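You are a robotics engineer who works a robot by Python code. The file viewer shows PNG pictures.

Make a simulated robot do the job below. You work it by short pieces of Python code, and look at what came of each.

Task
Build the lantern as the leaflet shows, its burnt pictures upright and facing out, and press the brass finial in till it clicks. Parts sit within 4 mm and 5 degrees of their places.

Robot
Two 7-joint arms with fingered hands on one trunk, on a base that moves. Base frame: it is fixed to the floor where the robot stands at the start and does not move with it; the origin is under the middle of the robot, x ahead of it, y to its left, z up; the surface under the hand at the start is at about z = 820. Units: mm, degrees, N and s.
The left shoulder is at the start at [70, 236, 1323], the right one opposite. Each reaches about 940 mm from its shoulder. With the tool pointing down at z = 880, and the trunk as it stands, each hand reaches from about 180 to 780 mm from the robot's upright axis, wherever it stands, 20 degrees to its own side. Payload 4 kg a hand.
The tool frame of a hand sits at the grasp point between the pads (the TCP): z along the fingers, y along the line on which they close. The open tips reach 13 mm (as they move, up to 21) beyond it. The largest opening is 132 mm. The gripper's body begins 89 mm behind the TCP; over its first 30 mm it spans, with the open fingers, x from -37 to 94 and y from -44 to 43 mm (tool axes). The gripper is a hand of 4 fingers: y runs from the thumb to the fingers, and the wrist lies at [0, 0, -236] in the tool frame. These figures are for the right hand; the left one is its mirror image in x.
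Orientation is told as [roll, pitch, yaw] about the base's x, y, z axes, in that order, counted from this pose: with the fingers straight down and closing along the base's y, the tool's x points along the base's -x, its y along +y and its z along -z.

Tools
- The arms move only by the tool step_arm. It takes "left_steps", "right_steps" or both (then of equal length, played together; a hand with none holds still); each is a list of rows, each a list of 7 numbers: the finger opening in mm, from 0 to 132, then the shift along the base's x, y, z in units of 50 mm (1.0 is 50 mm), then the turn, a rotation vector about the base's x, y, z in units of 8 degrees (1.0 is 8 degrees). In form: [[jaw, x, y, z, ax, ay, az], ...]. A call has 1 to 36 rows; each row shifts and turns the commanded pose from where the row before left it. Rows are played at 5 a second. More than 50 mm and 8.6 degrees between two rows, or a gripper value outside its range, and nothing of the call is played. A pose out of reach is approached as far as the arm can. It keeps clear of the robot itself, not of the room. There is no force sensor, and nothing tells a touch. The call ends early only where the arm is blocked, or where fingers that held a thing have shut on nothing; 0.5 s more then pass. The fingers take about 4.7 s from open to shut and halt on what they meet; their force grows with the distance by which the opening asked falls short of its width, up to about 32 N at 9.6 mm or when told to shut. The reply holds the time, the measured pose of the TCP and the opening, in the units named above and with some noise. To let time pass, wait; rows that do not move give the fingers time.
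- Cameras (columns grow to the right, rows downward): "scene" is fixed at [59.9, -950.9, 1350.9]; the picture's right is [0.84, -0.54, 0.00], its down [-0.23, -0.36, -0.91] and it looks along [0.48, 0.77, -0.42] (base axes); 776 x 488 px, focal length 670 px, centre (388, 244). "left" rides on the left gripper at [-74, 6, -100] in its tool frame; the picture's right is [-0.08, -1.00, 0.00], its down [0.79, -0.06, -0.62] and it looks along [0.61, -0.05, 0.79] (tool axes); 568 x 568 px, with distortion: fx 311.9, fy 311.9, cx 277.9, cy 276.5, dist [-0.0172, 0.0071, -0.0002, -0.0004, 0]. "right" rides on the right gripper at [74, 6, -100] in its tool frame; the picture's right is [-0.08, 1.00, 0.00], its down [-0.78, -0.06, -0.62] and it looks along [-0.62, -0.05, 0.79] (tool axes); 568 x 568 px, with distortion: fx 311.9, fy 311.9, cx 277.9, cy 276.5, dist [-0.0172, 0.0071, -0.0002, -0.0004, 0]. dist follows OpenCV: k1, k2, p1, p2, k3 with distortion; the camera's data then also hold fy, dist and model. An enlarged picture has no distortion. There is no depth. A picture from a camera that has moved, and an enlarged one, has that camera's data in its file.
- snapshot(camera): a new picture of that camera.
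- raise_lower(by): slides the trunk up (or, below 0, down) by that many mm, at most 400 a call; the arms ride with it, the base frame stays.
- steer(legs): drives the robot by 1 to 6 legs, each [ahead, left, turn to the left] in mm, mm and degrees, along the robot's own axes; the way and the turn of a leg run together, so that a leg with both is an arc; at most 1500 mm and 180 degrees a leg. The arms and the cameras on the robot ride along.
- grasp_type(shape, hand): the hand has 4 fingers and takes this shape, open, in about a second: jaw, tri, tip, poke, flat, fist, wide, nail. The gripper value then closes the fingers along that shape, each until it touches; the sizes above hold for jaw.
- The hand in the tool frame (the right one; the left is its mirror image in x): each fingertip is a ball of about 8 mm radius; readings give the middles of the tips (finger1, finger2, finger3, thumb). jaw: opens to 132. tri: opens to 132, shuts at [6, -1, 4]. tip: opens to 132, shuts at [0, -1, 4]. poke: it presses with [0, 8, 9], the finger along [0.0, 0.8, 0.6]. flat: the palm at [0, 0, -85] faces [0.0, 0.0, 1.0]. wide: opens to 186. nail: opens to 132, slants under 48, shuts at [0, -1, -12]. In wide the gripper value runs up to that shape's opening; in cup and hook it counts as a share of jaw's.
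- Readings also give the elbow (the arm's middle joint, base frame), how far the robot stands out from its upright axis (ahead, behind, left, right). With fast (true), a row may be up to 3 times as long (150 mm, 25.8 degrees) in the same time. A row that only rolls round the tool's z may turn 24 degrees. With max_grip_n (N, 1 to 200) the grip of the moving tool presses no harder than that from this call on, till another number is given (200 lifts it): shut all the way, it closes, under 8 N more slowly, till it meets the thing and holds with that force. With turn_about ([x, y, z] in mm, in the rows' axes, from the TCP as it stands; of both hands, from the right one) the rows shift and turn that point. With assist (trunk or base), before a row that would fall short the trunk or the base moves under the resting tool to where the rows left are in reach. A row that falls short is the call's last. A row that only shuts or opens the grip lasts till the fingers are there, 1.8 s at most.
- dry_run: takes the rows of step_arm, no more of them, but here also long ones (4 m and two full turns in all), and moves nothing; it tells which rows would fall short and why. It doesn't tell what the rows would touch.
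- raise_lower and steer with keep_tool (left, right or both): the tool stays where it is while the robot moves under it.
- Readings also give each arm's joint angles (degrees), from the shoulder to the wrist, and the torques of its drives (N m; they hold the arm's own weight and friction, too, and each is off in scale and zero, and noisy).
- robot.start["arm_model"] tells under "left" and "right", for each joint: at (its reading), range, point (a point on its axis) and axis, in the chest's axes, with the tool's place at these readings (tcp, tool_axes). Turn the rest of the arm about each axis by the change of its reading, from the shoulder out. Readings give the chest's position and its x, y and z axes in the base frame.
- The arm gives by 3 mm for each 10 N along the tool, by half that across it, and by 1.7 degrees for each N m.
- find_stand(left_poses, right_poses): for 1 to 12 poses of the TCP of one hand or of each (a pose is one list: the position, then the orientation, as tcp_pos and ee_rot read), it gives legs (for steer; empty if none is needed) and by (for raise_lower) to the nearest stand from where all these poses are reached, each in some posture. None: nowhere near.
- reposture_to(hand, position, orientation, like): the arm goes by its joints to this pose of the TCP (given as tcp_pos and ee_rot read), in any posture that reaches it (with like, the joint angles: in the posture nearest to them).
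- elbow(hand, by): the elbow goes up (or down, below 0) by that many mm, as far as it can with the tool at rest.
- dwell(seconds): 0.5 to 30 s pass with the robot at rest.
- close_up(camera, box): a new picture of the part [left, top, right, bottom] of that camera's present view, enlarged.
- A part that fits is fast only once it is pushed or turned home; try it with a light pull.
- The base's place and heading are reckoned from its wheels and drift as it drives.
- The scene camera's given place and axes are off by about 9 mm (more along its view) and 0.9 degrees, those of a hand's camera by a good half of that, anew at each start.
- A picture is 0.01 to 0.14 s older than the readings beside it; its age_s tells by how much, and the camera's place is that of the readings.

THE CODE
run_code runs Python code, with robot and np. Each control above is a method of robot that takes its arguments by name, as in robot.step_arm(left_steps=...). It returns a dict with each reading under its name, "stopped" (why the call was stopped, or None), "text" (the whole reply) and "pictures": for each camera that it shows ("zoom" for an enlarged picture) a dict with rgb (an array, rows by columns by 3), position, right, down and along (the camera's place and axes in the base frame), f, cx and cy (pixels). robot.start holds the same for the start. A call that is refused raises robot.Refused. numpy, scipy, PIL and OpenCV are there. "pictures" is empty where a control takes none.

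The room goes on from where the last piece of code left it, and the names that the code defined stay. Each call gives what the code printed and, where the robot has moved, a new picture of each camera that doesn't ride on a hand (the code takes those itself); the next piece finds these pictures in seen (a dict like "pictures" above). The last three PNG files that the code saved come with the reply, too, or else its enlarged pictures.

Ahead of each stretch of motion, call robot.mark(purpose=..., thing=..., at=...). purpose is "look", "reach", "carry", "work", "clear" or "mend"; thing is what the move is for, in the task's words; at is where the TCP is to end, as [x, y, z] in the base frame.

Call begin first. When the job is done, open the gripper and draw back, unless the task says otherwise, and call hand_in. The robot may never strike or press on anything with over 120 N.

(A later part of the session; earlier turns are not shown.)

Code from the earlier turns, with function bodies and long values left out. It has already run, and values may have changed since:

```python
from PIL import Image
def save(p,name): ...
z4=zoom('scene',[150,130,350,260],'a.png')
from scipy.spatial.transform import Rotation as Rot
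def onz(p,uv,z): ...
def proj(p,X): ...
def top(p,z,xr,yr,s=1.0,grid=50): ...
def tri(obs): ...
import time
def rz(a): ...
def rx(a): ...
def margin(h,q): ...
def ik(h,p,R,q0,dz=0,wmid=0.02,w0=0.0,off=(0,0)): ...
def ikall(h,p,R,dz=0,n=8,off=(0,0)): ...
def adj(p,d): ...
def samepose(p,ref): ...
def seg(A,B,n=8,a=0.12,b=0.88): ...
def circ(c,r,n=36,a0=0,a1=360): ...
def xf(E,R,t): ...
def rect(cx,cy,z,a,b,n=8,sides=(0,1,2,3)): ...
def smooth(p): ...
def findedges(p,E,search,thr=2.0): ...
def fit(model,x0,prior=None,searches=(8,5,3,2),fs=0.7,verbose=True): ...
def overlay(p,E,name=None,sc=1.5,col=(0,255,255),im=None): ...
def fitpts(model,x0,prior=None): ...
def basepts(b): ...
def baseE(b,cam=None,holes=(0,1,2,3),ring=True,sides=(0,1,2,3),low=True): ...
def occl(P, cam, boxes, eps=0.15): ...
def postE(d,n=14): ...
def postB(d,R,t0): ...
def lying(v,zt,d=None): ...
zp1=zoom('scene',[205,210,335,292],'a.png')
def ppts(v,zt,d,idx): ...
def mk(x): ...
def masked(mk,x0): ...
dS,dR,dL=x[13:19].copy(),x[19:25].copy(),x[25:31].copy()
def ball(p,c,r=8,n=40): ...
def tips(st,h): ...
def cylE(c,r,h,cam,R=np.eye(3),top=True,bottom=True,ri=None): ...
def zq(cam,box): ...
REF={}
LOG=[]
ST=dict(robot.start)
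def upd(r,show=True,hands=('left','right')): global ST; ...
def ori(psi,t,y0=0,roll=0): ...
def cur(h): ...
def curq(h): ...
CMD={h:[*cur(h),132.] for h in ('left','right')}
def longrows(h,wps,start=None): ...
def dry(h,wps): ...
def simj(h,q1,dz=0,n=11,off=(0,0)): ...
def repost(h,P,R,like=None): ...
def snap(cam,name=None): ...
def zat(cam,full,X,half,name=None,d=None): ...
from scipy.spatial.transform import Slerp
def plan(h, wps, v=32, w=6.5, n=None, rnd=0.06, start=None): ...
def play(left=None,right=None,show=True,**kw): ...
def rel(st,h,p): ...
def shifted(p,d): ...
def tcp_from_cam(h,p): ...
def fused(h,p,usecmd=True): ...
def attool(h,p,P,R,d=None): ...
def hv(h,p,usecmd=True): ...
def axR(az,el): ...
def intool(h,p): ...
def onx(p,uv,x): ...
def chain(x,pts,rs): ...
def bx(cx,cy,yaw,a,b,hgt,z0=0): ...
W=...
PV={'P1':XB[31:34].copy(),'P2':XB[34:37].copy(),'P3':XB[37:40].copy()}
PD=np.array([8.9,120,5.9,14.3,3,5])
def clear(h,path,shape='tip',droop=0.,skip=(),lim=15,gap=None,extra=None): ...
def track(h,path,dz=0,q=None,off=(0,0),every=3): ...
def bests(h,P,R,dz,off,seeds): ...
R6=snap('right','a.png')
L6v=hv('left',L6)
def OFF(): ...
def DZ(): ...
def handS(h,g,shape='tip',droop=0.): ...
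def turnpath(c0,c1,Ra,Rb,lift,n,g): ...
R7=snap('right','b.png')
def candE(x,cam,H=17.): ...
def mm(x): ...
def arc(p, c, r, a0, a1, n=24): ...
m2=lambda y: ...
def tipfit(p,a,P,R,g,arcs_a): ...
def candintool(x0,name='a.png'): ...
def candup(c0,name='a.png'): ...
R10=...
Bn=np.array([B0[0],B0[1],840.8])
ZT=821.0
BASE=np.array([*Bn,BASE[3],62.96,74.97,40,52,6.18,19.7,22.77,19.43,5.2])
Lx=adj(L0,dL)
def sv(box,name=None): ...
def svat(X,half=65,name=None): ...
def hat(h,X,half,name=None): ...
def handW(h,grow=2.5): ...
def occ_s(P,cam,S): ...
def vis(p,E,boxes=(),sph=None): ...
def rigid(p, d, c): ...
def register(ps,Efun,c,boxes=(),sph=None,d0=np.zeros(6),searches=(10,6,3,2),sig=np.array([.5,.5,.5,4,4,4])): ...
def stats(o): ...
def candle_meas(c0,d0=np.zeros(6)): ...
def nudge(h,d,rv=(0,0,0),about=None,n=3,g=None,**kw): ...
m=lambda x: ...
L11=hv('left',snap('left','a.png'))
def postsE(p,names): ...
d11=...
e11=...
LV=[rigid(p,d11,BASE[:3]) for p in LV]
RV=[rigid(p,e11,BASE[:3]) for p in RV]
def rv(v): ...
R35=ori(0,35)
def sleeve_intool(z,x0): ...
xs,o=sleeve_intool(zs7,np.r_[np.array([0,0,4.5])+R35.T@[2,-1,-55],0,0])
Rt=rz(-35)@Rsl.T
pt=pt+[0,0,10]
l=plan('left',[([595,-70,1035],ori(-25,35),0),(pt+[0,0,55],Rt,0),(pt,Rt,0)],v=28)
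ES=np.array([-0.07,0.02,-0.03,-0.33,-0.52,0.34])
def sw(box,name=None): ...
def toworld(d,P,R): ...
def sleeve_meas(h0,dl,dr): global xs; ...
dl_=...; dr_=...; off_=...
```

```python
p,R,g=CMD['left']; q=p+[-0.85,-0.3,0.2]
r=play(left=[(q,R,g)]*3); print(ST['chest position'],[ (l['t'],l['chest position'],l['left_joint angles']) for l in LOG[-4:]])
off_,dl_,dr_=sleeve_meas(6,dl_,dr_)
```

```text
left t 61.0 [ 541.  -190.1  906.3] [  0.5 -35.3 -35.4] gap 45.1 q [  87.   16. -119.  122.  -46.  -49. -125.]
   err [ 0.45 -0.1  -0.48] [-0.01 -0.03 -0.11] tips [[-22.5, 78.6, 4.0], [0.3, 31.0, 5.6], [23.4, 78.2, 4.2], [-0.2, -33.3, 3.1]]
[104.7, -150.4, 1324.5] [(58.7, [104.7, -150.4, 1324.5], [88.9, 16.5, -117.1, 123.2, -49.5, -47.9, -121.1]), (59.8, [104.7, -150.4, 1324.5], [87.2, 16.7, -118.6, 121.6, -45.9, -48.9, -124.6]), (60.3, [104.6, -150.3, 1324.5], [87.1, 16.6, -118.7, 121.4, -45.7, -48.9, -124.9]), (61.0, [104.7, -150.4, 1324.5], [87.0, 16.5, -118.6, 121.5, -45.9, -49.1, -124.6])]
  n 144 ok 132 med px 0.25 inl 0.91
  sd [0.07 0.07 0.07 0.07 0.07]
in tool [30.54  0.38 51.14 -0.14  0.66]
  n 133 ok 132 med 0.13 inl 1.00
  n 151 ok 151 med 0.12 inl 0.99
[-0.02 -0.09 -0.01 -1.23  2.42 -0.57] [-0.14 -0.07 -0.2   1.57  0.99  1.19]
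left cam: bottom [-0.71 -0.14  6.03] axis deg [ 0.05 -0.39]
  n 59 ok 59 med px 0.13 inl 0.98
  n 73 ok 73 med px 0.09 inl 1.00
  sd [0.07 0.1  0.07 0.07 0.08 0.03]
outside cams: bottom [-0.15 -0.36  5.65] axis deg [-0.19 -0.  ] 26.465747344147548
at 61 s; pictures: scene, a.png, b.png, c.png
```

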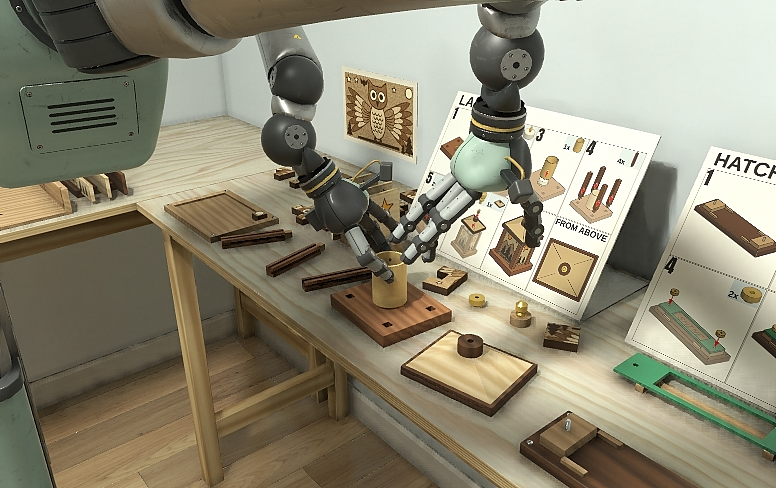

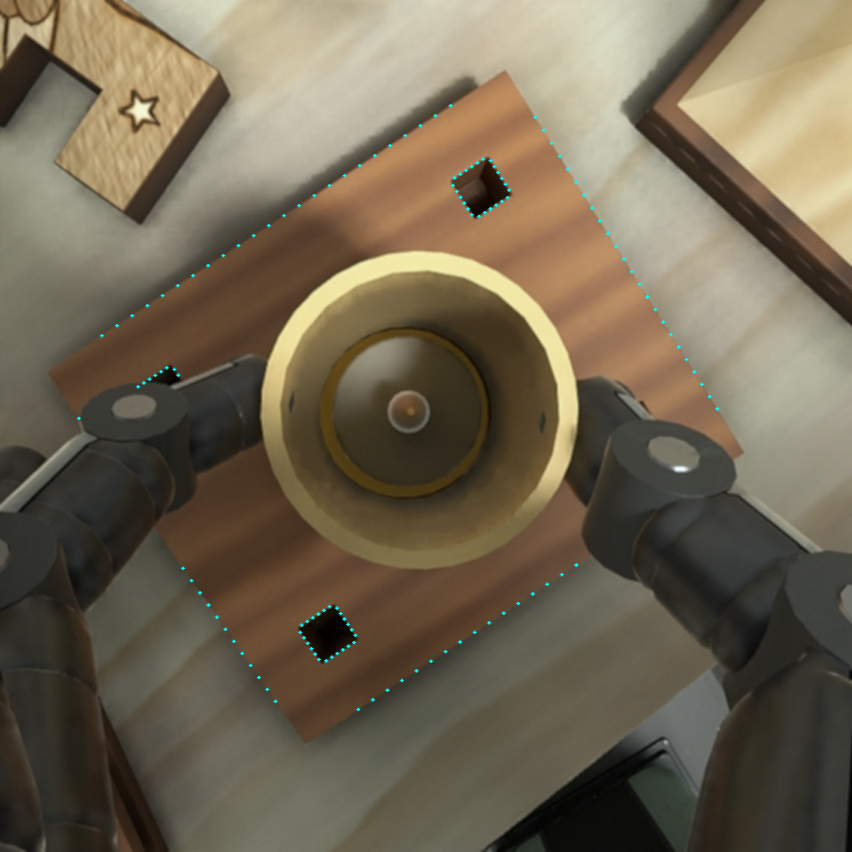

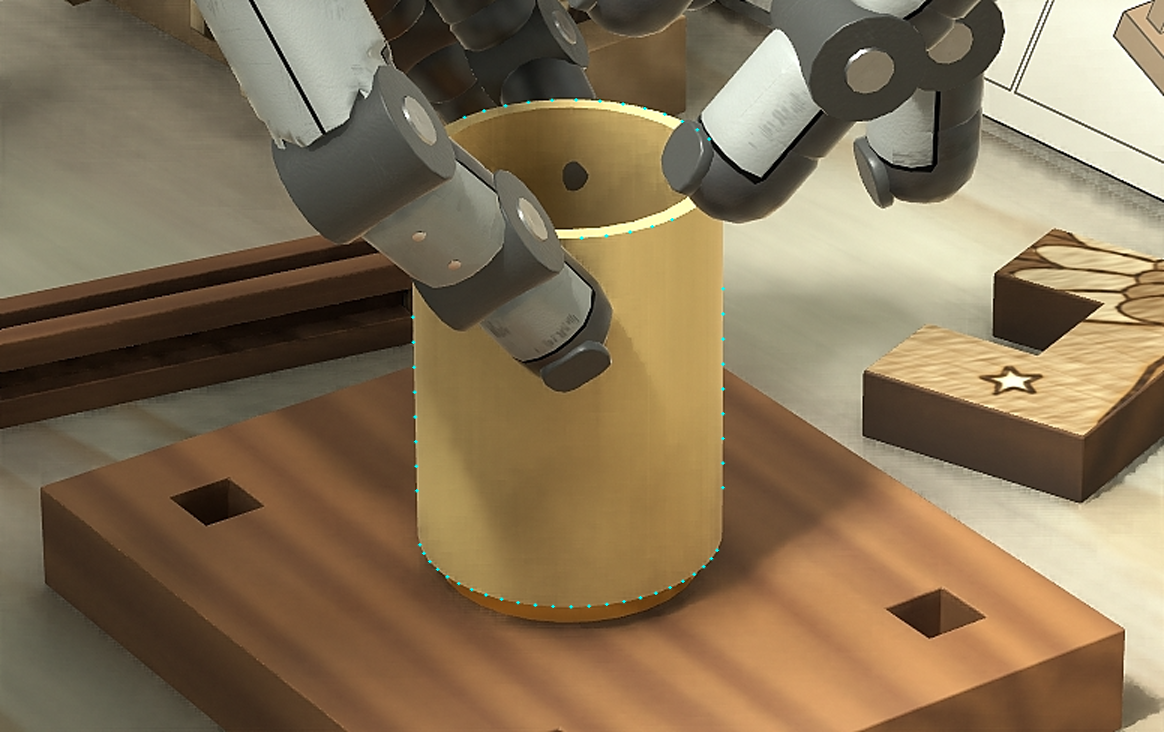

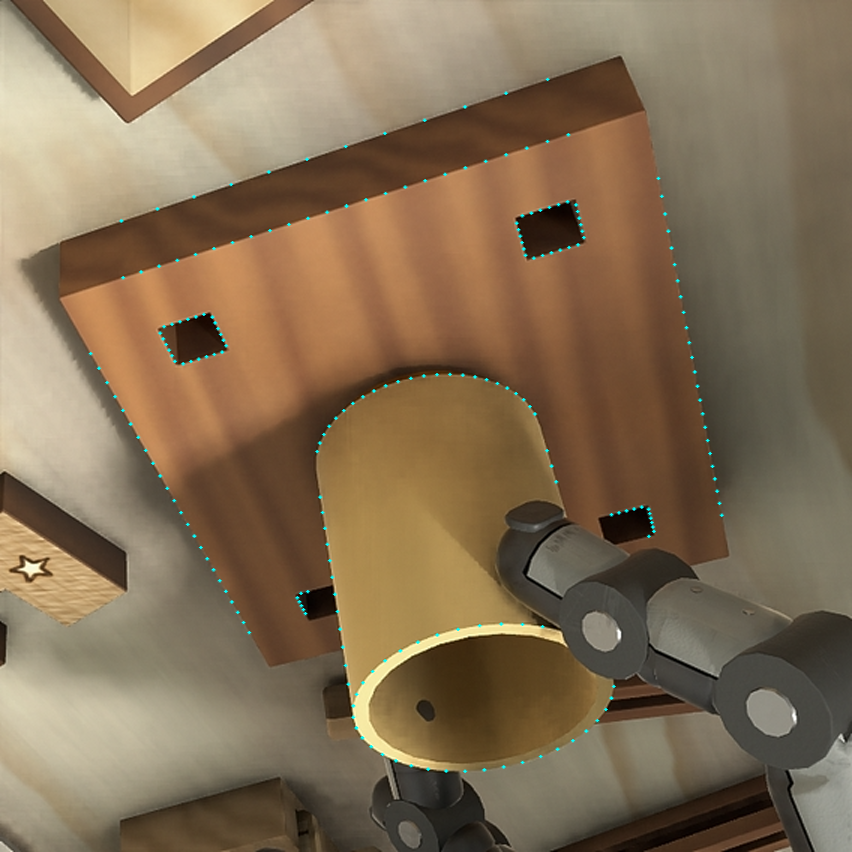

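```python
nudge('left',[0.0,0.15,-5.5],n=5)
xs=np.array([30.2,0.38,51.35,-0.15,0.3])
off_,dl_,dr_=sleeve_meas(0,dl_,dr_)
```

```text
left t 62.4 [ 541.7 -190.3  901.2] [  0.6 -35.1 -35.3] gap 45.1 q [  86.   16. -119.  121.  -45.  -49. -126.]
   err [ 1.15 -0.45 -0.08] [0.18 0.08 0.05] tips [[-22.5, 78.6, 4.0], [0.3, 31.0, 5.6], [23.4, 78.2, 4.2], [-0.2, -33.3, 3.1]]
  n 144 ok 143 med px 0.28 inl 1.00
  sd [0.06 0.05 0.06 0.05 0.05]
in tool [30.02  0.5  51.4  -0.03  0.14]
  n 132 ok 132 med 0.14 inl 0.99
  n 146 ok 146 med 0.11 inl 1.00
[-0.13 -0.07 -0.08 -1.86  2.37 -0.09] [-0.14 -0.06 -0.19  1.57  1.02  1.19]
left cam: bottom [-0.17 -0.11  1.5 ] axis deg [-0.38 -0.16]
  n 59 ok 58 med px 0.14 inl 1.00
  n 73 ok 73 med px 0.10 inl 0.99
  sd [0.07 0.1  0.07 0.07 0.08 0.03]
outside cams: bottom [-0.19 -0.06  0.97] axis deg [-0.16 -0.02] 26.45040324732712
at 62 s; pictures: scene, a.png, b.png, c.png
```

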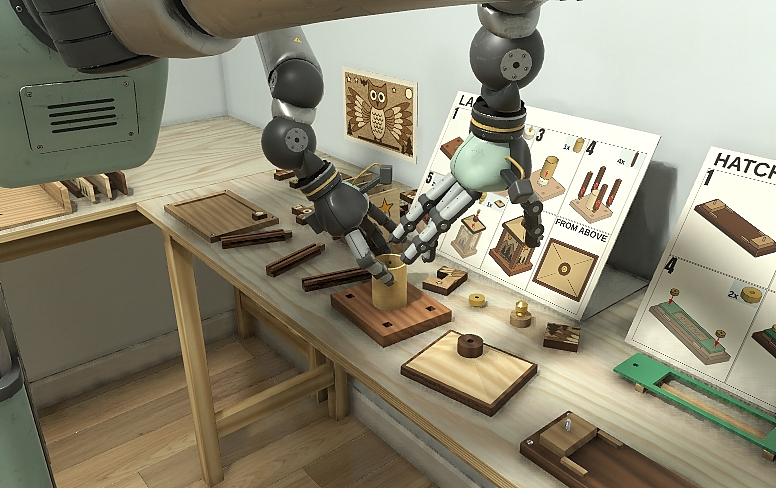

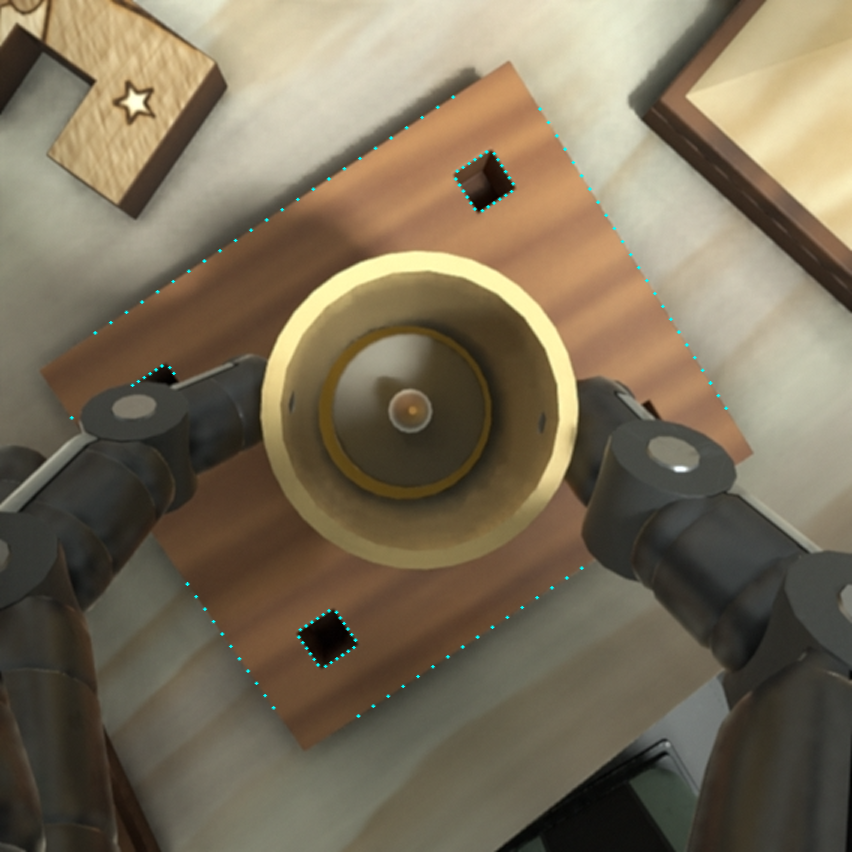

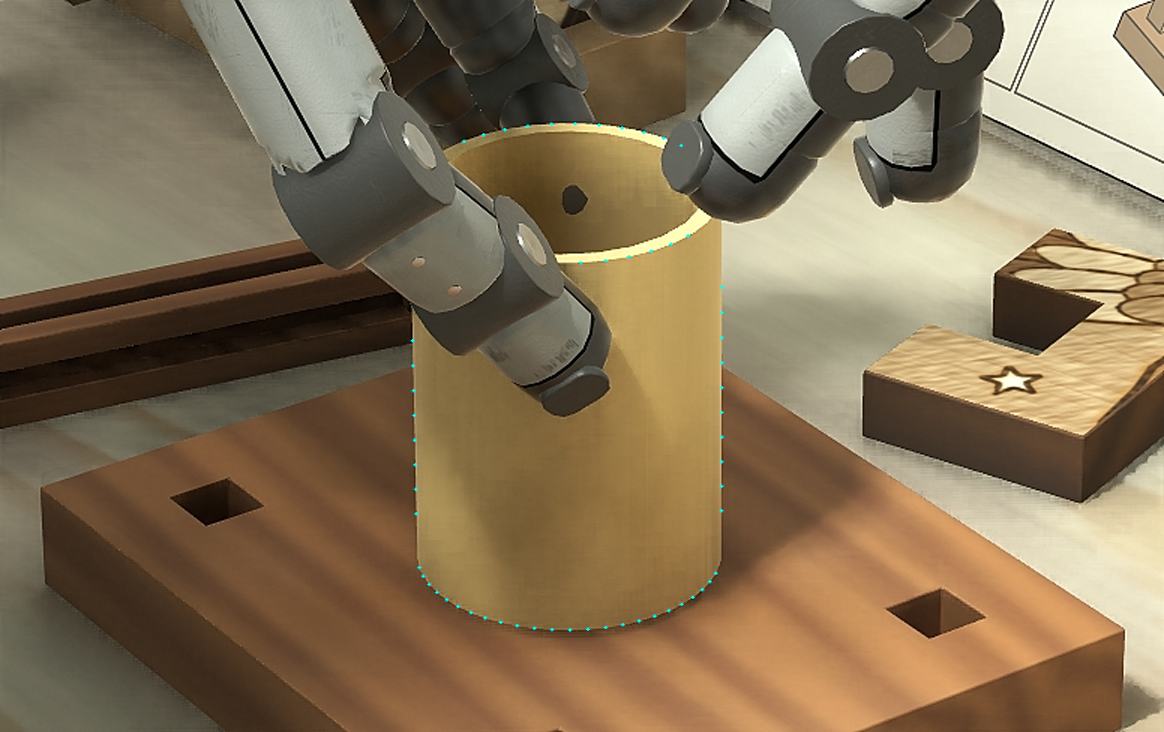

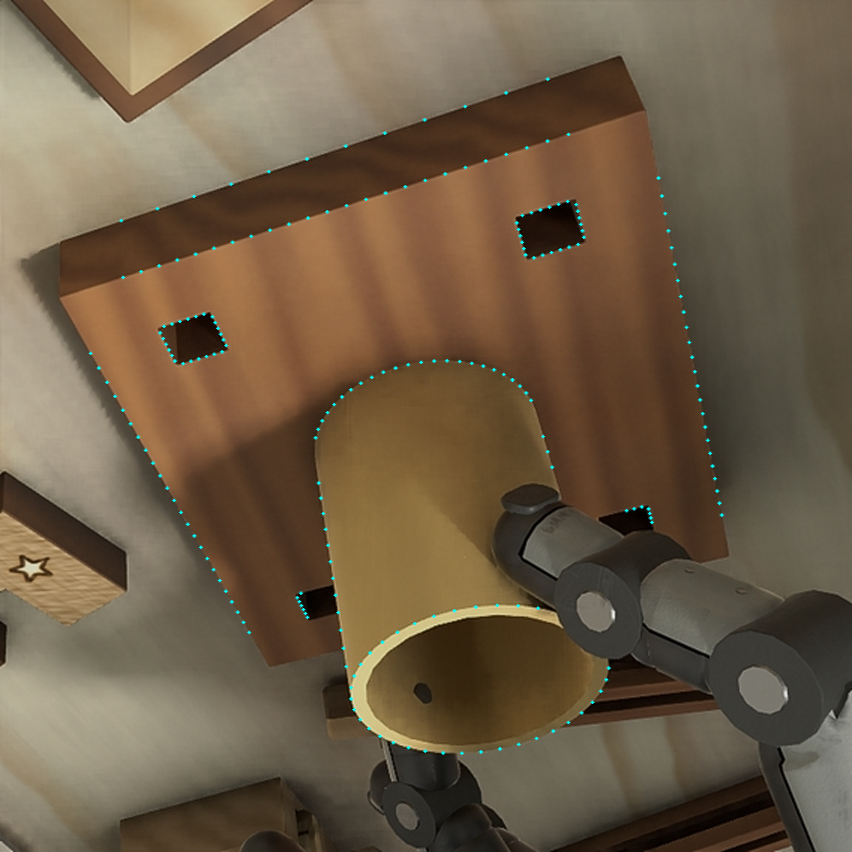

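```python
p,R,g=CMD['left']; q=p+[0,0,-1.3]
play(left=[(q,R,0),(q,R,0)],show=False)
robot.mark(purpose='clear',thing='sleeve',at=[520,-150,980])
play(left=[(q,R,70)])
s=sw([326,240,456,322]); k=vis(s,cylE(BASE[:3],26.45,70,s)); m=lambda x:[(s,cylE(BASE[:3]+[0,0,x[0]]+x[1]*s['right'],26.45,70,s)[k])]; print('sleeve',fit(m,[0.5,0],searches=(5,3)))
def SW(p): return rigid(adj(p,dS),ES,Bn)
sr,sr2=SW(REF['rack']),SW(REF['rack2'])
def mm(x): return [(LV[2],ppts(x,ZT,PD,[3,4,6]),[(160,106),(212,101),(165,58)]),(SW(zp1),ppts(x,ZT,PD,[0,2,8]),[(694,66),(725,129),(695,116)])]
PV['P4']=fitpts(mm,[726,160,0]); print(PV)
save(sr,'a.png')
Image.fromarray(np.hstack([top(rigid(L6v,d11,Bn),ZT+14,(340,830),(60,420),1.8,50),top(rigid(L11,d11,Bn),ZT+14,(340,830),(-100,320),1.8,50)])).save('b.png')
```

```text
left t 64.9 [ 541.6 -189.7  900.1] [  0.5 -35.3 -35.4] gap 70.0 q [  86.   16. -119.  121.  -44.  -50. -126.]
   err [1.05 0.15 0.12] [-0.01 -0.03 -0.11] tips [[-23.0, 100.6, -10.8], [0.2, 42.5, 5.9], [22.6, 100.6, -10.9], [0.4, -45.2, 4.3]]
  n 59 ok 58 med px 0.18 inl 0.98
  sd [0.04 0.04]
sleeve [-0.08 -0.37]
  pts rms 2.0577267227109335
{'P1': array([524.35, 161.31, -13.82]), 'P2': array([549.99,  69.53,  19.69]), 'P3': array([583.37, -65.54,  -8.65]), 'P4': array([727.65, 164.28,   4.58])}
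at 65 s; pictures: scene, a.png, b.png
```

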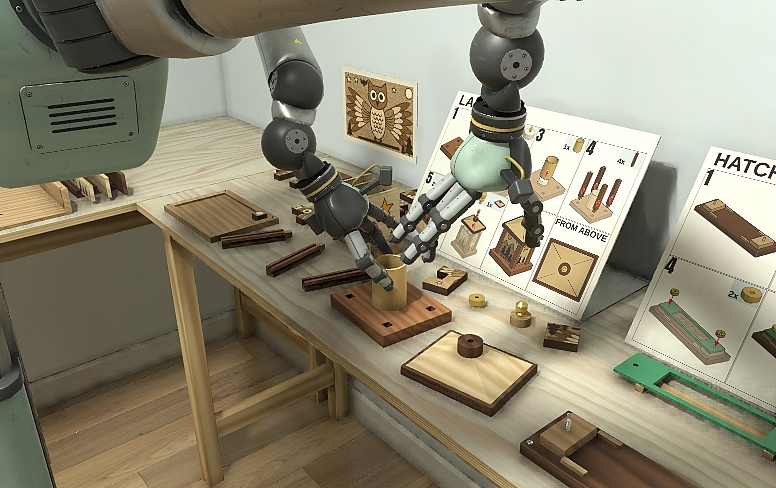

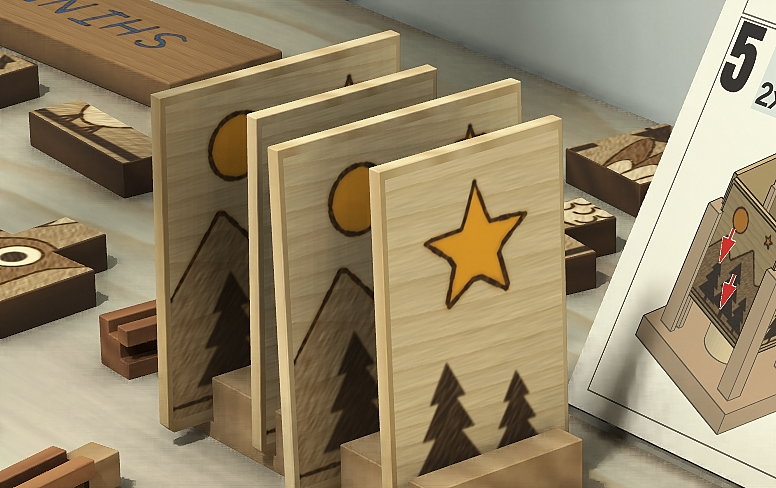

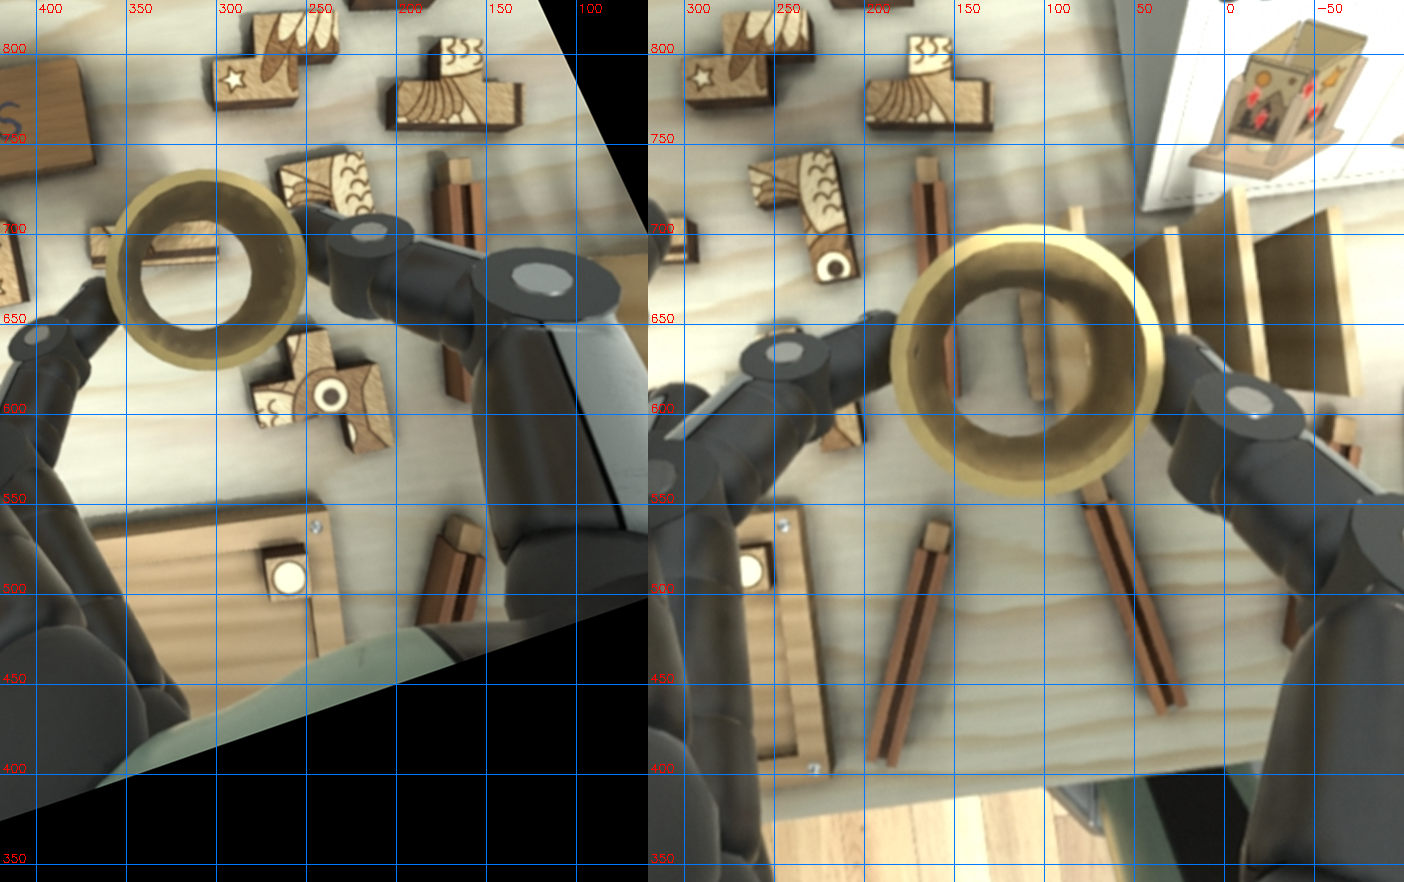

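```python
def panR(v): return rz(v[3])@rx(v[4])
def panP(v,a,t,H,idx): return np.array([(-a,-t,H),(-a,t,H),(a,-t,H),(-a,-t,0)])[idx]@panR(v).T+v[:3]
def mm(x):
    A,B,C,D=x[0:5],x[5:10],x[10:15],x[15:20]; an,aw,t,H=x[20:24]
    return [(sr,panP(A,an,t,H,[0,1,2]),[(380,171),(369,167),(562,119)]),(sr,panP(B,aw,t,H,[0,1,2]),[(279,151),(268,146),(521,81)]),(sr,panP(C,an,t,H,[0,1,2]),[(257,116),(247,112),(437,68)]),(sr,panP(D,aw,t,H,[0,1,2,3]),[(160,98),(150,94),(399,33),(174,431)]),
            (sr2,panP(A,an,t,H,[3]),[(394,391)]),(sr2,panP(B,aw,t,H,[3]),[(299,368)]),(sr2,panP(C,an,t,H,[3]),[(263,322)]),
            (RV[1],panP(A,an,t,H,[0,2,3]),[(330,412),(112,449),(276,59)]),(RV[1],panP(B,aw,t,H,[0,2,3]),[(407,440),(126,486),(346,95)]),(RV[1],panP(C,an,t,H,[0,2]),[(400,472),(192,504)]),(RV[1],panP(D,aw,t,H,[0,2,3]),[(466,496),(200,535),(408,174)]),
            (LV[3],panP(A,an,t,H,[0,2]),[(529,407),(499,124)]),(LV[3],panP(B,aw,t,H,[2]),[(359,93)]),(LV[3],panP(C,an,t,H,[2]),[(258,157)]),(LV[3],panP(D,aw,t,H,[2]),[(114,126)])]
x=fitpts(mm,[645,0,825,7,0, 642,33,825,7,0, 640,66,825,7,0, 637,99,825,7,0, 35,47,2,118]); print(x[:20].reshape(4,5),x[20:])
PAN={k:x[5*i:5*i+5].copy() for i,k in enumerate('ABCD')}; PW={'A':x[20],'C':x[20],'B':x[21],'D':x[21]}; PT,PH=x[22:24]
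del W['rack'],W['candle']
for k,v in PAN.items(): W['pan'+k]=(panR(v),v[:3],(-PW[k],-2,0),(PW[k],2,PH))
c=np.mean([v[:2] for v in PAN.values()],0); W['rackb']=bx(c[0],c[1],PAN['A'][3],30,68,24)
W['sleeve']=bx(BASE[0],BASE[1],0,24.5,10.2,90); W['sleeve2']=bx(BASE[0],BASE[1],45,24.5,10.2,90); W['sleeve3']=bx(BASE[0],BASE[1],90,24.5,10.2,90); W['sleeve4']=bx(BASE[0],BASE[1],135,24.5,10.2,90)
for k in ('sleeve','sleeve2','sleeve3','sleeve4'): W[k]=(W[k][0],W[k][1],(-26.5,-11,0),(26.5,11,90))
for k,v in PV.items(): R,t=lying(v,ZT); W[k]=(R,t,(-9,-9,-15),(9,9,120))
W['owl1']=bx(610,243,10,12,36,15); W['owl2']=bx(634,248,10,13,12,15); W['owl3']=bx(592,216,10,13,12,15); W['owl4']=bx(709,223,10,36,12,15); W['owl5']=bx(728,250,10,12,13,15); W['owl6']=bx(772,165,0,12,35,15); W['owl7']=bx(694,334,3,12,35,15)
z=SW(z4); print('tray rim',tri([(z,(245,393)),(Lx,(157,182))]),tri([(z,(476,328)),(Lx,(115,34))]))
print(onz(z,[(240,424),(497,350)],ZT))
X=onz(z,(294,236),ZT+12); print('inner corner',X,proj(z,[X-[0,0,k] for k in (4,6,8)]))
```

```text
pts rms 1.450802930096642
[[651.91  -7.03 829.88   7.06  -2.55]
 [647.71  25.87 829.87   7.31  -2.85]
 [643.4   60.26 829.99   6.67   0.98]
 [639.5   92.38 829.67   6.88   0.11]] [ 35.17  47.17   2.48 112.94]
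tray rim (array([402.16, 226.84, 835.16]), [0.30529222535236955, 0.3052922253523701]) (array([537.69, 243.65, 834.47]), [0.21601330695715068, 0.21601330695712806])
[[396.26 221.49 821.  ]
 [547.   238.6  821.  ]]
inner corner [505.65 440.82 833.  ] [[294.73 242.25]
 [295.09 245.37]
 [295.46 248.49]]
at 65 s; pictures: none, as the robot has not moved
```

```python
TPP=np.array([0,-0.5,4.0])
def pickpose(k,s,t,r,y0=0,hz=12,dpsi=0):
    R,t0=lying(PV[k],ZT); c=t0+R@[hz-PD[0],0,120-s]; Rh=ori(PV[k][2]+dpsi,t,y0,r if y0==0 else -r); return c-Rh@TPP,Rh
CORN={'NL':(-1,1,0),'NR':(-1,-1,90),'FR':(1,-1,180),'FL':(1,1,-90)}
def seat(c): sx,sy,a=CORN[c]; return rz(BASE[3]+a),BASE[:3]+rz(BASE[3])@[40*sx,52*sy,0]
def placepose(k,c,pk,up=0):
    R,t0=lying(PV[k],ZT); Rs,ts=seat(c); Q=Rs@R.T; return ts+[0,0,up]+Q@(pk[0]-t0),Q@pk[1]
for k,s,t,r,dp in [('P4',10,42,4,4),('P4',12,38,3,4),('P1',15,30,6,0),('P1',15,38,8,0),('P2',15,45,7,0),('P2',15,50,8,0),('P3',15,45,7,0)]:
    pk=pickpose(k,s,t,r,dpsi=dp); print(k,s,t,r); clear('left',[(*pk,32)],lim=8,skip=(k,)); clear('left',[(*pk,16)],droop=.35,lim=8,skip=(k,))
def bq(h,P,R,dz,off,n=10):
    o=ikall(h,P,R,dz,n,off); return (round(margin(h,o[0])),round(o[0][2])) if o else None
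t0=time.time()
for off,dz in [(OFF(),0),(OFF(),100),((0,0),0),((0,0),100),((-40,60),0)]:
    for h in ('left','right'):
        print(np.round(off),dz,h,{k:bq(h,*pickpose(k,15,40,5),dz,off) for k in PV},{c:bq(h,*placepose('P2',c,pickpose('P2',15,40 if c!='NL' else 48,5)),dz,off) for c in CORN})
print(time.time()-t0)
```

```text
P4 10 42 4
clearance: [(('panD', 'th'), (-1.9, 0)), (('rackb', 'th'), (-0.8, 0)), (('table', 'th'), (0.8, 0)), (('table', 'f2'), (4.8, 0)), (('table', 'f3'), (6.6, 0))]
clearance: [(('table', 'th'), (1.3, 0)), (('table', 'f3'), (1.8, 0)), (('panD', 'th'), (2.1, 0)), (('owl3', 'f3'), (2.1, 0)), (('rackb', 'th'), (3.1, 0)), (('table', 'f2'), (4.2, 0))]
P4 12 38 3
clearance: [(('panD', 'th'), (-1.4, 0)), (('rackb', 'th'), (0.5, 0)), (('table', 'th'), (1.2, 0)), (('table', 'f2'), (4.3, 0)), (('table', 'f3'), (6.8, 0))]
clearance: [(('table', 'th'), (1.6, 0)), (('table', 'f3'), (1.9, 0)), (('owl3', 'f3'), (2.0, 0)), (('panD', 'th'), (2.6, 0)), (('table', 'f2'), (3.9, 0)), (('rackb', 'th'), (4.1, 0)), (('owl1', 'f3'), (7.4, 0))]
P1 15 30 6
clearance: [(('tray', 'f2'), (-3.9, 0)), (('table', 'th'), (-0.1, 0)), (('tray', 'f3'), (2.9, 0)), (('table', 'f2'), (5.5, 0))]
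clearance: [(('tray', 'f3'), (-2.9, 0)), (('tray', 'f2'), (-0.3, 0)), (('table', 'th'), (0.8, 0)), (('table', 'f2'), (4.7, 0))]
P1 15 38 8
clearance: [(('tray', 'f2'), (-3.2, 0)), (('table', 'th'), (-1.0, 0)), (('tray', 'f3'), (2.6, 0)), (('table', 'f2'), (6.4, 0))]
clearance: [(('tray', 'f3'), (-3.1, 0)), (('tray', 'f2'), (-0.1, 0)), (('table', 'th'), (0.2, 0)), (('table', 'f2'), (5.3, 0))]
P2 15 45 7
clearance: [(('table', 'th'), (-0.5, 0)), (('table', 'f2'), (6.1, 0))]
clearance: [(('table', 'th'), (0.4, 0)), (('table', 'f2'), (5.1, 0)), (('table', 'f3'), (5.5, 0))]
P2 15 50 8
clearance: [(('table', 'th'), (-1.0, 0)), (('table', 'f2'), (6.6, 0))]
clearance: [(('table', 'th'), (0.1, 0)), (('table', 'f3'), (5.1, 0)), (('table', 'f2'), (5.4, 0))]
P3 15 45 7
clearance: [(('P2', 'f3'), (-3.3, 0)), (('table', 'th'), (-0.5, 0)), (('table', 'f2'), (6.1, 0))]
clearance: [(('P2', 'f3'), (-11.7, 0)), (('table', 'th'), (0.4, 0)), (('table', 'f2'), (5.1, 0)), (('table', 'f3'), (5.5, 0))]
[ 101. -150.] 0 left {'P1': (12, -78), 'P2': (16, -33), 'P3': (18, -44), 'P4': (29, -14)} {'NL': (10, -137), 'NR': (31, -79), 'FR': (17, -86), 'FL': None}
[ 101. -150.] 0 right {'P1': None, 'P2': (27, -107), 'P3': (15, -94), 'P4': None} {'NL': (14, -133), 'NR': None, 'FR': (15, -65), 'FL': (32, -65)}
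[ 101. -150.] 100 left {'P1': (31, -75), 'P2': (23, -37), 'P3': (35, -47), 'P4': (45, -24)} {'NL': (3, -144), 'NR': (44, -80), 'FR': (28, -103), 'FL': None}
[ 101. -150.] 100 right {'P1': None, 'P2': (22, -82), 'P3': (23, -117), 'P4': None} {'NL': (7, -140), 'NR': None, 'FR': (29, -114), 'FL': (30, -55)}
[0 0] 0 left {'P1': (16, -106), 'P2': (10, -68), 'P3': (31, -94), 'P4': (35, -48)} {'NL': None, 'NR': (31, -84), 'FR': (9, -84), 'FL': None}
[0 0] 0 right {'P1': (14, -93), 'P2': (31, -51), 'P3': (32, -86), 'P4': (20, -82)} {'NL': None, 'NR': None, 'FR': (22, -10), 'FL': (31, -79)}
[0 0] 100 left {'P1': (34, -54), 'P2': (25, -89), 'P3': (27, -118), 'P4': (38, -52)} {'NL': None, 'NR': (26, -83), 'FR': (5, -93), 'FL': None}
[0 0] 100 right {'P1': (10, -103), 'P2': (47, -76), 'P3': (45, -99), 'P4': (13, -82)} {'NL': None, 'NR': None, 'FR': (35, -14), 'FL': (18, -57)}
[-40  60] 0 left {'P1': (23, -40), 'P2': (12, -68), 'P3': (26, -84), 'P4': (35, -48)} {'NL': None, 'NR': (17, -88), 'FR': None, 'FL': None}
[-40  60] 0 right {'P1': (21, -95), 'P2': (31, -47), 'P3': (34, -41), 'P4': (27, -74)} {'NL': None, 'NR': None, 'FR': (30, 6), 'FL': (27, -86)}
29.67041778564453
at 65 s; pictures: none, as the robot has not moved
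```

```python
for p,uv in [(R6,[(414,329),(343,270),(139,342),(223,281),(99,352)]),(R10,[(459,333),(392,269),(96,354),(183,286),(59,368)]),(R7,[(488,342),(421,270),(78,361),(161,289),(39,378)])]:
    print(onx(intool('right',p),uv,np.array([9,8,11,10.,11]))[:,1:].round(1).tolist())
del W['tray']; Rt_=rz(6.6); tt=np.array([396,221.3,ZT])
W['tray']=(Rt_,tt,(0,0,0),(152,225,7.5)); W['trayR']=(Rt_,tt,(0,0,0),(152,19,13)); W['trayN']=(Rt_,tt,(0,0,0),(19,225,13)); W['trayF']=(Rt_,tt,(133,0,0),(152,225,13)); W['trayP']=bx(511,262,7,13,11,22)
print('rack end',onz(LV[2],[(357,303),(385,499),(424,495)],ZT+27), onz(sr2,[(434,425),(582,371)],ZT), proj(sr2,onz(sr2,(434,425),ZT)+[0,0,24]))
def mind(h,p,R,g,droop,keys,shape='tip'):
    S,nm=handS(h,g,shape,droop); C=S[:,:3]@R.T+p; o={}
    for k in keys:
        Rb,t,lo,hi=W[k]; a=(C-t)@Rb; q=np.maximum(np.array(lo)-a,a-np.array(hi)); d=np.linalg.norm(np.maximum(q,0),axis=1)+np.minimum(q.max(1),0)-S[:,3]
        if k=='table': d=d[[n in('f1','f3','cam','palm','plate') for n in nm]]
        o[k]=d.min()
    return o
res=[]
for s in (9,12):
  for t in (38,43,48,53):
    for r in (2,4,6):
      for dp in (-3,0,3):
        pk=pickpose('P4',s,t,r,dpsi=dp); a=mind('left',*pk,25,0,['panD']); b=mind('left',*pk,16,.35,['table','owl1','owl3','trayF','trayR'])
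        res.append((round(min(a['panD'],b['table']+2,b['owl1'],b['owl3']),1),s,t,r,dp,{k:round(v,1) for k,v in {**a,**b}.items()}))
for r in sorted(res,key=lambda r:-r[0])[:10]: print(r)
```

```text
[[36.7, -39.7], [21.6, -9.1], [-41.8, -40.9], [-21.4, -13.7], [-52.5, -43.9]]
[[48.1, -42.0], [38.8, -10.3], [-53.1, -44.5], [-35.6, -15.1], [-61.6, -48.8]]
[[54.0, -45.6], [48.4, -12.0], [-57.2, -46.7], [-43.3, -16.0], [-65.5, -51.7]]
rack end [[666.64 114.84 848.  ]
 [608.22 107.57 848.  ]
 [609.17  95.8  848.  ]] [[624.67 -23.59 821.  ]
 [683.45 -16.45 821.  ]] [[432.9  353.85]]
(np.float64(2.6), 9, 43, 4, 0, {'panD': np.float64(2.6), 'table': np.float64(1.4), 'owl1': np.float64(3.2), 'owl3': np.float64(2.9), 'trayF': np.float64(19.3), 'trayR': np.float64(19.3)})
(np.float64(2.3), 9, 38, 2, 0, {'panD': np.float64(3.3), 'table': np.float64(0.3), 'owl1': np.float64(3.9), 'owl3': np.float64(3.1), 'trayF': np.float64(20.3), 'trayR': np.float64(20.3)})
(np.float64(2.3), 9, 48, 6, 0, {'panD': np.float64(2.9), 'table': np.float64(2.7), 'owl1': np.float64(2.3), 'owl3': np.float64(2.6), 'trayF': np.float64(18.4), 'trayR': np.float64(18.4)})
(np.float64(2.0), 9, 38, 4, 0, {'panD': np.float64(2.0), 'table': np.float64(3.5), 'owl1': np.float64(3.9), 'owl3': np.float64(4.5), 'trayF': np.float64(21.6), 'trayR': np.float64(21.6)})
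(np.float64(1.6), 9, 38, 2, 3, {'panD': np.float64(1.6), 'table': np.float64(0.3), 'owl1': np.float64(8.8), 'owl3': np.float64(2.3), 'trayF': np.float64(17.1), 'trayR': np.float64(17.1)})
(np.float64(1.6), 9, 43, 6, 0, {'panD': np.float64(1.6), 'table': np.float64(4.6), 'owl1': np.float64(3.2), 'owl3': np.float64(4.4), 'trayF': np.float64(20.9), 'trayR': np.float64(20.9)})
(np.float64(1.5), 9, 53, 6, 3, {'panD': np.float64(1.5), 'table': np.float64(0.8), 'owl1': np.float64(6.2), 'owl3': np.float64(1.5), 'trayF': np.float64(14.5), 'trayR': np.float64(14.5)})
(np.float64(1.5), 12, 38, 2, 3, {'panD': np.float64(1.5), 'table': np.float64(0.3), 'owl1': np.float64(5.8), 'owl3': np.float64(1.7), 'trayF': np.float64(19.7), 'trayR': np.float64(19.7)})
(np.float64(1.2), 9, 48, 4, 0, {'panD': np.float64(3.8), 'table': np.float64(-0.6), 'owl1': np.float64(2.3), 'owl3': np.float64(1.2), 'trayF': np.float64(16.9), 'trayR': np.float64(16.9)})
(np.float64(1.2), 9, 48, 4, 3, {'panD': np.float64(1.2), 'table': np.float64(-0.6), 'owl1': np.float64(7.3), 'owl3': np.float64(1.5), 'trayF': np.float64(15.0), 'trayR': np.float64(15.0)})
at 65 s; pictures: none, as the robot has not moved
```

```python
WO={'left':np.array([1.6,-2.3,0.5]),'right':np.array([-0.8,-1.7,-0.6])}
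def post_route(h,k,c,s,t,r,via_in,via_out,dp=0,hz=12,g=34,back=35,up=22):
    pk=pickpose(k,s,t,r,hz=hz,dpsi=dp); pl=placepose(k,c,pk,up); o=WO[h]
    A=plan(h,via_in+[(pk[0]+o+[0,0,back],pk[1],g)])
    B=plan(h,[(pk[0]+o,pk[1],g)],start=A[-1],v=10)
    sl=Slerp([0,1],Rot.from_matrix([pk[1],pl[1]]))
    C=plan(h,[(pk[0]+o+[0,0,30],pk[1],0)]+[(np.array(P,float),sl(f).as_matrix(),0) for P,f in via_out]+[(pl[0]+o+[0,0,15],pl[1],0),(pl[0]+o,pl[1],0)],start=B[-1])
    R,t0=lying(PV[k],ZT); ex=np.array([[*(pk[1].T@(t0+R@[0,0,z]-pk[0])),11] for z in np.linspace(-8,112,9)])
    return A,B,C,ex,pk,pl
p,R,g=CMD['left']
for t,r_ in [(46,7),(50,8)]:
    A,B,C,ex,pk,pl=post_route('left','P2','NL',15,t,r_,[(p-R[:,2]*55,R,70)],[([455,-40,965],0.45)])
    print(len(A),len(B),len(C)); clear('left',A,gap=60); clear('left',C[3:],gap=16,droop=.4,extra=ex,skip=('P2',))
    dry('left',A[1::2]+[A[-1],B[-1]]+C[1::2]+[C[-1],(C[-1][0]-[0,0,22],C[-1][1],0)])
    track('left',A+B+C,DZ(),off=OFF(),every=5)
```

```text
13 6 18
clearance: [(('sleeve2', 'f2'), (0.2, 0)), (('sleeve3', 'f2'), (0.2, 0)), (('sleeve2', 'th'), (6.9, 0)), (('sleeve', 'th'), (9.6, 0)), (('sleeve3', 'th'), (10.1, 0)), (('sleeve', 'f2'), (14.3, 0))]
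clearance: [(('base', 'held'), (2.6, 14))]
left hand would fall short: row 5, 6, 7, 8, 9, 10 (row 5: joint 2, 3, 5 at its end (1 is at the shoulder); short by 50.0 mm and 12.0 degrees; another posture of the arm reaches the last pose; with assist the robot looks for a place from which the rows are in reach)
0 [  83.   19. -115.  122.  -48.  -50. -127.] 0.0 22
5 [  99.   -8. -135.  134.  -77.  -54.  -49.] 0.1 7
7 [  98.  -23. -145.  133.  -84.  -47.  -18.] 3.9 0
8 [  96.  -23. -147.  133.  -84.  -45.  -13.] 13.7 0
9 [  96.  -23. -147.  132.  -84.  -40.  -10.] 22.8 0
10 [  95.  -23. -147.  131.  -84.  -35.   -6.] 32.1 0
11 [  95.  -23. -147.  130.  -84.  -32.   -3.] 38.1 0
12 [  94.  -23. -147.  130.  -84.  -30.   -2.] 41.2 0
13 [  94.  -23. -147.  130.  -84.  -30.   -2.] 42.2 0
14 [  93.  -23. -147.  129.  -84.  -30.   -2.] 44.5 0
15 [  92.  -21. -147.  127.  -84.  -31.   -5.] 47.9 0
16 [  90.  -19. -147.  125.  -84.  -33.   -8.] 50.8 0
17 [  89.  -17. -147.  124.  -84.  -35.  -10.] 52.5 0
18 [  88.  -16. -147.  123.  -84.  -35.  -11.] 53.2 0
19 [  90.  -19. -147.  125.  -84.  -33.   -8.] 49.3 0
20 [  93.  -22. -147.  129.  -84.  -31.   -3.] 37.2 0
21 [  94.  -22. -147.  132.  -84.  -33.   -2.] 9.3 0
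25 [ 110.    5. -129.  135.  -66.  -14.  -48.] 0.0 9
30 [ 109.   11. -122.  109.  -62.   26.  -84.] 0.0 22
35 [ 104.   -9. -139.   72.  -58.   70. -109.] 0.1 8
36 [ 103.  -11. -141.   71.  -56.   72. -109.] 0.1 6
13 6 18
clearance: [(('sleeve2', 'f2'), (0.2, 0)), (('sleeve3', 'f2'), (0.2, 0)), (('sleeve2', 'th'), (6.9, 0)), (('sleeve', 'th'), (9.6, 0)), (('sleeve3', 'th'), (10.1, 0)), (('sleeve', 'f2'), (14.4, 0))]
clearance: [(('base', 'held'), (2.6, 14))]
left hand would fall short: row 4, 5, 6, 7, 8, 9, 10 (row 4: the arm would meet the robot's body; short by 25.0 mm and 6.0 degrees; another posture of the arm reaches the last pose; with assist the robot looks for a place from which the rows are in reach)
0 [  83.   19. -115.  122.  -49.  -50. -127.] 0.0 22
5 [  99.  -12. -137.  133.  -79.  -54.  -44.] 0.1 5
7 [  98.  -23. -145.  133.  -84.  -48.  -19.] 13.6 0
8 [  96.  -23. -147.  132.  -84.  -45.  -15.] 25.4 0
9 [  96.  -23. -147.  131.  -84.  -39.  -11.] 36.6 0
10 [  95.  -23. -147.  130.  -84.  -34.   -7.] 47.3 0
11 [  95.  -23. -147.  129.  -84.  -31.   -5.] 54.1 0
12 [  95.  -23. -147.  129.  -84.  -29.   -3.] 57.4 0
13 [  95.  -23. -147.  128.  -84.  -29.   -4.] 58.3 0
14 [  94.  -23. -147.  128.  -84.  -29.   -4.] 60.2 0
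15 [  93.  -23. -147.  126.  -84.  -29.   -5.] 63.2 0
16 [  92.  -23. -147.  125.  -84.  -29.   -6.] 66.5 0
17 [  91.  -22. -147.  124.  -84.  -29.   -7.] 68.7 0
18 [  90.  -21. -147.  123.  -84.  -30.   -8.] 69.7 0
19 [  92.  -23. -147.  125.  -84.  -29.   -6.] 64.9 0
20 [  94.  -23. -147.  128.  -84.  -30.   -4.] 52.7 0
21 [  95.  -23. -147.  131.  -84.  -31.   -4.] 25.3 0
25 [ 111.   -0. -130.  136.  -68.  -16.  -43.] 0.0 8
30 [ 110.   11. -122.  112.  -62.   22.  -82.] 0.0 22
35 [ 105.   -7. -135.   76.  -60.   62. -109.] 0.0 12
36 [ 104.   -8. -136.   74.  -59.   64. -109.] 0.0 11
at 65 s; pictures: scene
```

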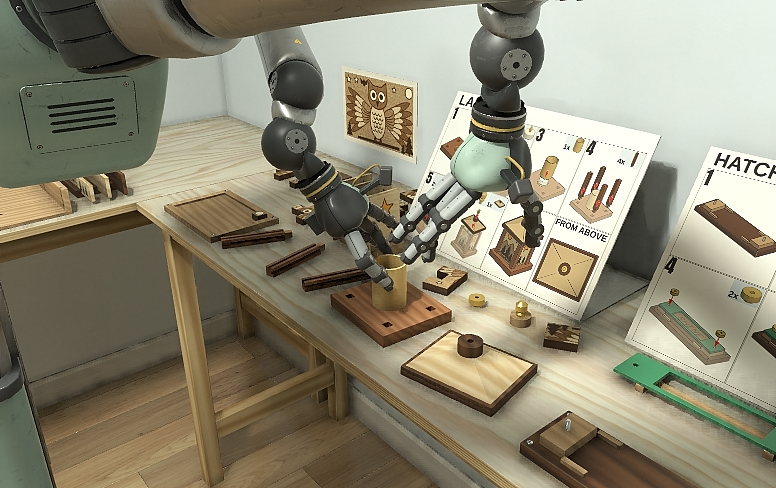

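```python
def thin(P,k=3): return P[k-1::k]+([P[-1]] if len(P)%k else [])
def dry2(l,r_):
    n=max(len(l),len(r_)); l=l+[l[-1]]*(n-len(l)); r_=r_+[r_[-1]]*(n-len(r_))
    r=robot.dry_run(left_steps=longrows('left',l),right_steps=longrows('right',r_)); print('\n'.join(t for t in r['text'].split('\n') if 'fingertips' not in t)); return r
def mintrack(h,path,dz=None,q=None,off=None):
    q=curq(h) if q is None else q; o=[]
    for p_,R_,g_ in path:
        q,e=ik(h,p_,R_,q,DZ() if dz is None else dz,w0=0.03,off=OFF() if off is None else off); o.append(round(margin(h,q)) if e<1.5 else -round(e))
    print('   margins',o,np.round(q)); return q
p,R,g=CMD['left']; out=[(p-R[:,2]*55,R,70)]
for k,c,s,t,r_,vin,vout in [('P3','NL',15,48,7,[],[([470,-80,965],0.45)]),('P4','NL',9,48,6,[(np.array([520,60,950.]),ori(-15,42),30),(np.array([560,158,880.]),ori(4,48,0,6),26)],[([560,165,960],0.1),([500,20,1030],0.5)]),
                            ('P1','FR',15,30,6,[],[([450,100,990],0.25),([530,-150,1040],0.7)]),('P1','NR',15,38,8,[],[([430,50,980],0.4)])]:
    A,B,C,ex,pk,pl=post_route('left',k,c,s,t,r_,out+vin,vout); print(k,c,len(thin(A))+1)
    P=thin(A)+[B[-1]]+thin(C)+[(C[-1][0]-[0,0,22],C[-1][1],0)]; dry('left',P); mintrack('left',P)
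Lp=thin(post_route('left','P1','NR',15,30,6,out,[],back=100)[0])
for k,c,s,t,r_,vin,vout in [('P2','FL',15,38,5,[(np.array([480,-150,1010.]),ori(40,25),40)],[([470,-60,1000],0.4)]),('P3','FR',15,38,5,[(np.array([480,-150,1010.]),ori(40,25),40)],[([480,-120,1040],0.4)]),('P2','NL',15,48,7,[(np.array([480,-150,1010.]),ori(40,25),40)],[([470,-60,1000],0.4)])]:
    A,B,C,ex,pk,pl=post_route('right',k,c,s,t,r_,vin,vout); print(k,c,len(Lp),len(thin(A))+1)
    P=thin(A)+[B[-1]]+thin(C)+[(C[-1][0]-[0,0,22],C[-1][1],0)]; dry2(Lp,[tuple(CMD['right'])]*len(Lp)+P); mintrack('right',P)
```

```text
P3 NL 4
left hand would fall short: row 3, 4, 5 (row 3: joint 2, 3, 5 at its end (1 is at the shoulder); short by 50.0 mm and 10.0 degrees; another posture of the arm reaches the last pose; with assist the robot looks for a place from which the rows are in reach)
   margins [14, 11, 14, 19, 11, -56, -144, -209, -142, -135, -120] [  59.  -20.   25.    2.  -76. -115. -172.]
P4 NL 7
left hand would fall short: row 4, 5 (row 4: joint 3, 7 at its end (1 is at the shoulder); short by 45.0 mm and 6.0 degrees; another posture of the arm reaches the last pose; with assist the robot looks for a place from which the rows are in reach)
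   margins [14, 5, 1, -13, -7, 2, 0, 4, 6, 6, 15, 19, 15, 10, 9] [ 101.   -9. -138.   71.  -58.   66. -109.]
P1 FR 7
left hand would fall short: row 4, 5, 6, 7, 8, 9, 10, 11, 12, 13, 14, 15, 16, 17, 18 (row 4: joint 3, 4, 7 at its end (1 is at the shoulder); short by 25.0 mm and 1.0 degrees; another posture of the arm reaches the last pose; with assist the robot looks for a place from which the rows are in reach)
   margins [14, 6, 1, -11, -32, -34, -41, -28, -39, -64, -39, -6, -19, -33, -59, -135, -180, -183] [ 105.  -23. -147.  127.  -84.  -68. -172.]
P1 NR 7
left hand would fall short: row 4, 5, 6, 7, 8, 9, 10, 11, 12 (row 4: joint 3, 4, 7 at its end (1 is at the shoulder); short by 92.0 mm and 6.0 degrees; another posture of the arm reaches the last pose; with assist the robot looks for a place from which the rows are in reach)
   margins [14, 5, -3, -36, -65, -68, -75, -42, -23, -27, 0, 10, 18, 26, 32, 34] [ 58.  36. -82. 110. -42.  -1. -37.]
P2 FL 6 7
left hand would fall short: row 3, 4, 5, 6, 7, 8, 9, 10, 11, 12, 13, 14, 15, 16, 17, 18, 19, 20, 21, 22 (row 3: joint 4 at its end (1 is at the shoulder); short by 49.0 mm and 3.0 degrees; the last pose is in reach with the trunk moved by 50.0 mm; with assist the robot looks for a place from which the rows are in reach)
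right hand would fall short: row 11, 12, 13, 14 (row 11: the arm would meet the other arm; short by 6.0 mm and 1.0 degrees; another posture of the arm reaches the last pose; with assist the robot looks for a place from which the rows are in reach)
   margins [16, 8, 7, 17, 6, 4, 13, 3, 11, 19, 18, 22, 27, 30, 28, 32] [ 54.  45. -74. 105. -44.   5. 140.]
P3 FR 6 7
left hand would fall short: row 3, 4, 5, 6, 7, 8, 9, 10, 11, 12, 13, 14, 15, 16, 17, 18, 19, 20, 21, 22, 23, 24 (row 3: joint 4 at its end (1 is at the shoulder); short by 49.0 mm and 3.0 degrees; the last pose is in reach with the trunk moved by 50.0 mm; with assist the robot looks for a place from which the rows are in reach)
right hand would fall short: row 12, 13, 14, 15, 16, 17, 18, 19, 20, 21, 22, 23, 24 (row 12: joint 2, 5 at its end (1 is at the shoulder); short by 29.0 mm and 9.0 degrees; another posture of the arm reaches the last pose; with assist the robot looks for a place from which the rows are in reach)
   margins [16, 8, 6, 14, 1, -21, -15, -19, -30, -73, -105, 3, 5, 5, 7, 0, 0, 0] [  81.   25. -140.  129.   53.  -94.  172.]
P2 NL 6 7
left hand would fall short: row 3, 4, 5, 6, 7, 8, 9, 10, 11, 12, 13, 14, 15, 16, 17, 18, 19, 20 (row 3: joint 4 at its end (1 is at the shoulder); short by 49.0 mm and 3.0 degrees; the last pose is in reach with the trunk moved by 50.0 mm; with assist the robot looks for a place from which the rows are in reach)
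right hand would fall short: row 12, 16, 17, 18, 19, 20 (row 12: the arm would meet the robot's body; short by 21.0 mm and 3.0 degrees; another posture of the arm reaches the last pose; with assist the robot looks for a place from which the rows are in reach)
   margins [16, 8, 7, 15, 0, -3, 10, 25, 9, -48, -111, -172, -108, -95] [  62.  -20.   26.    2.  -48. -115.  -15.]
at 65 s; pictures: scene
```

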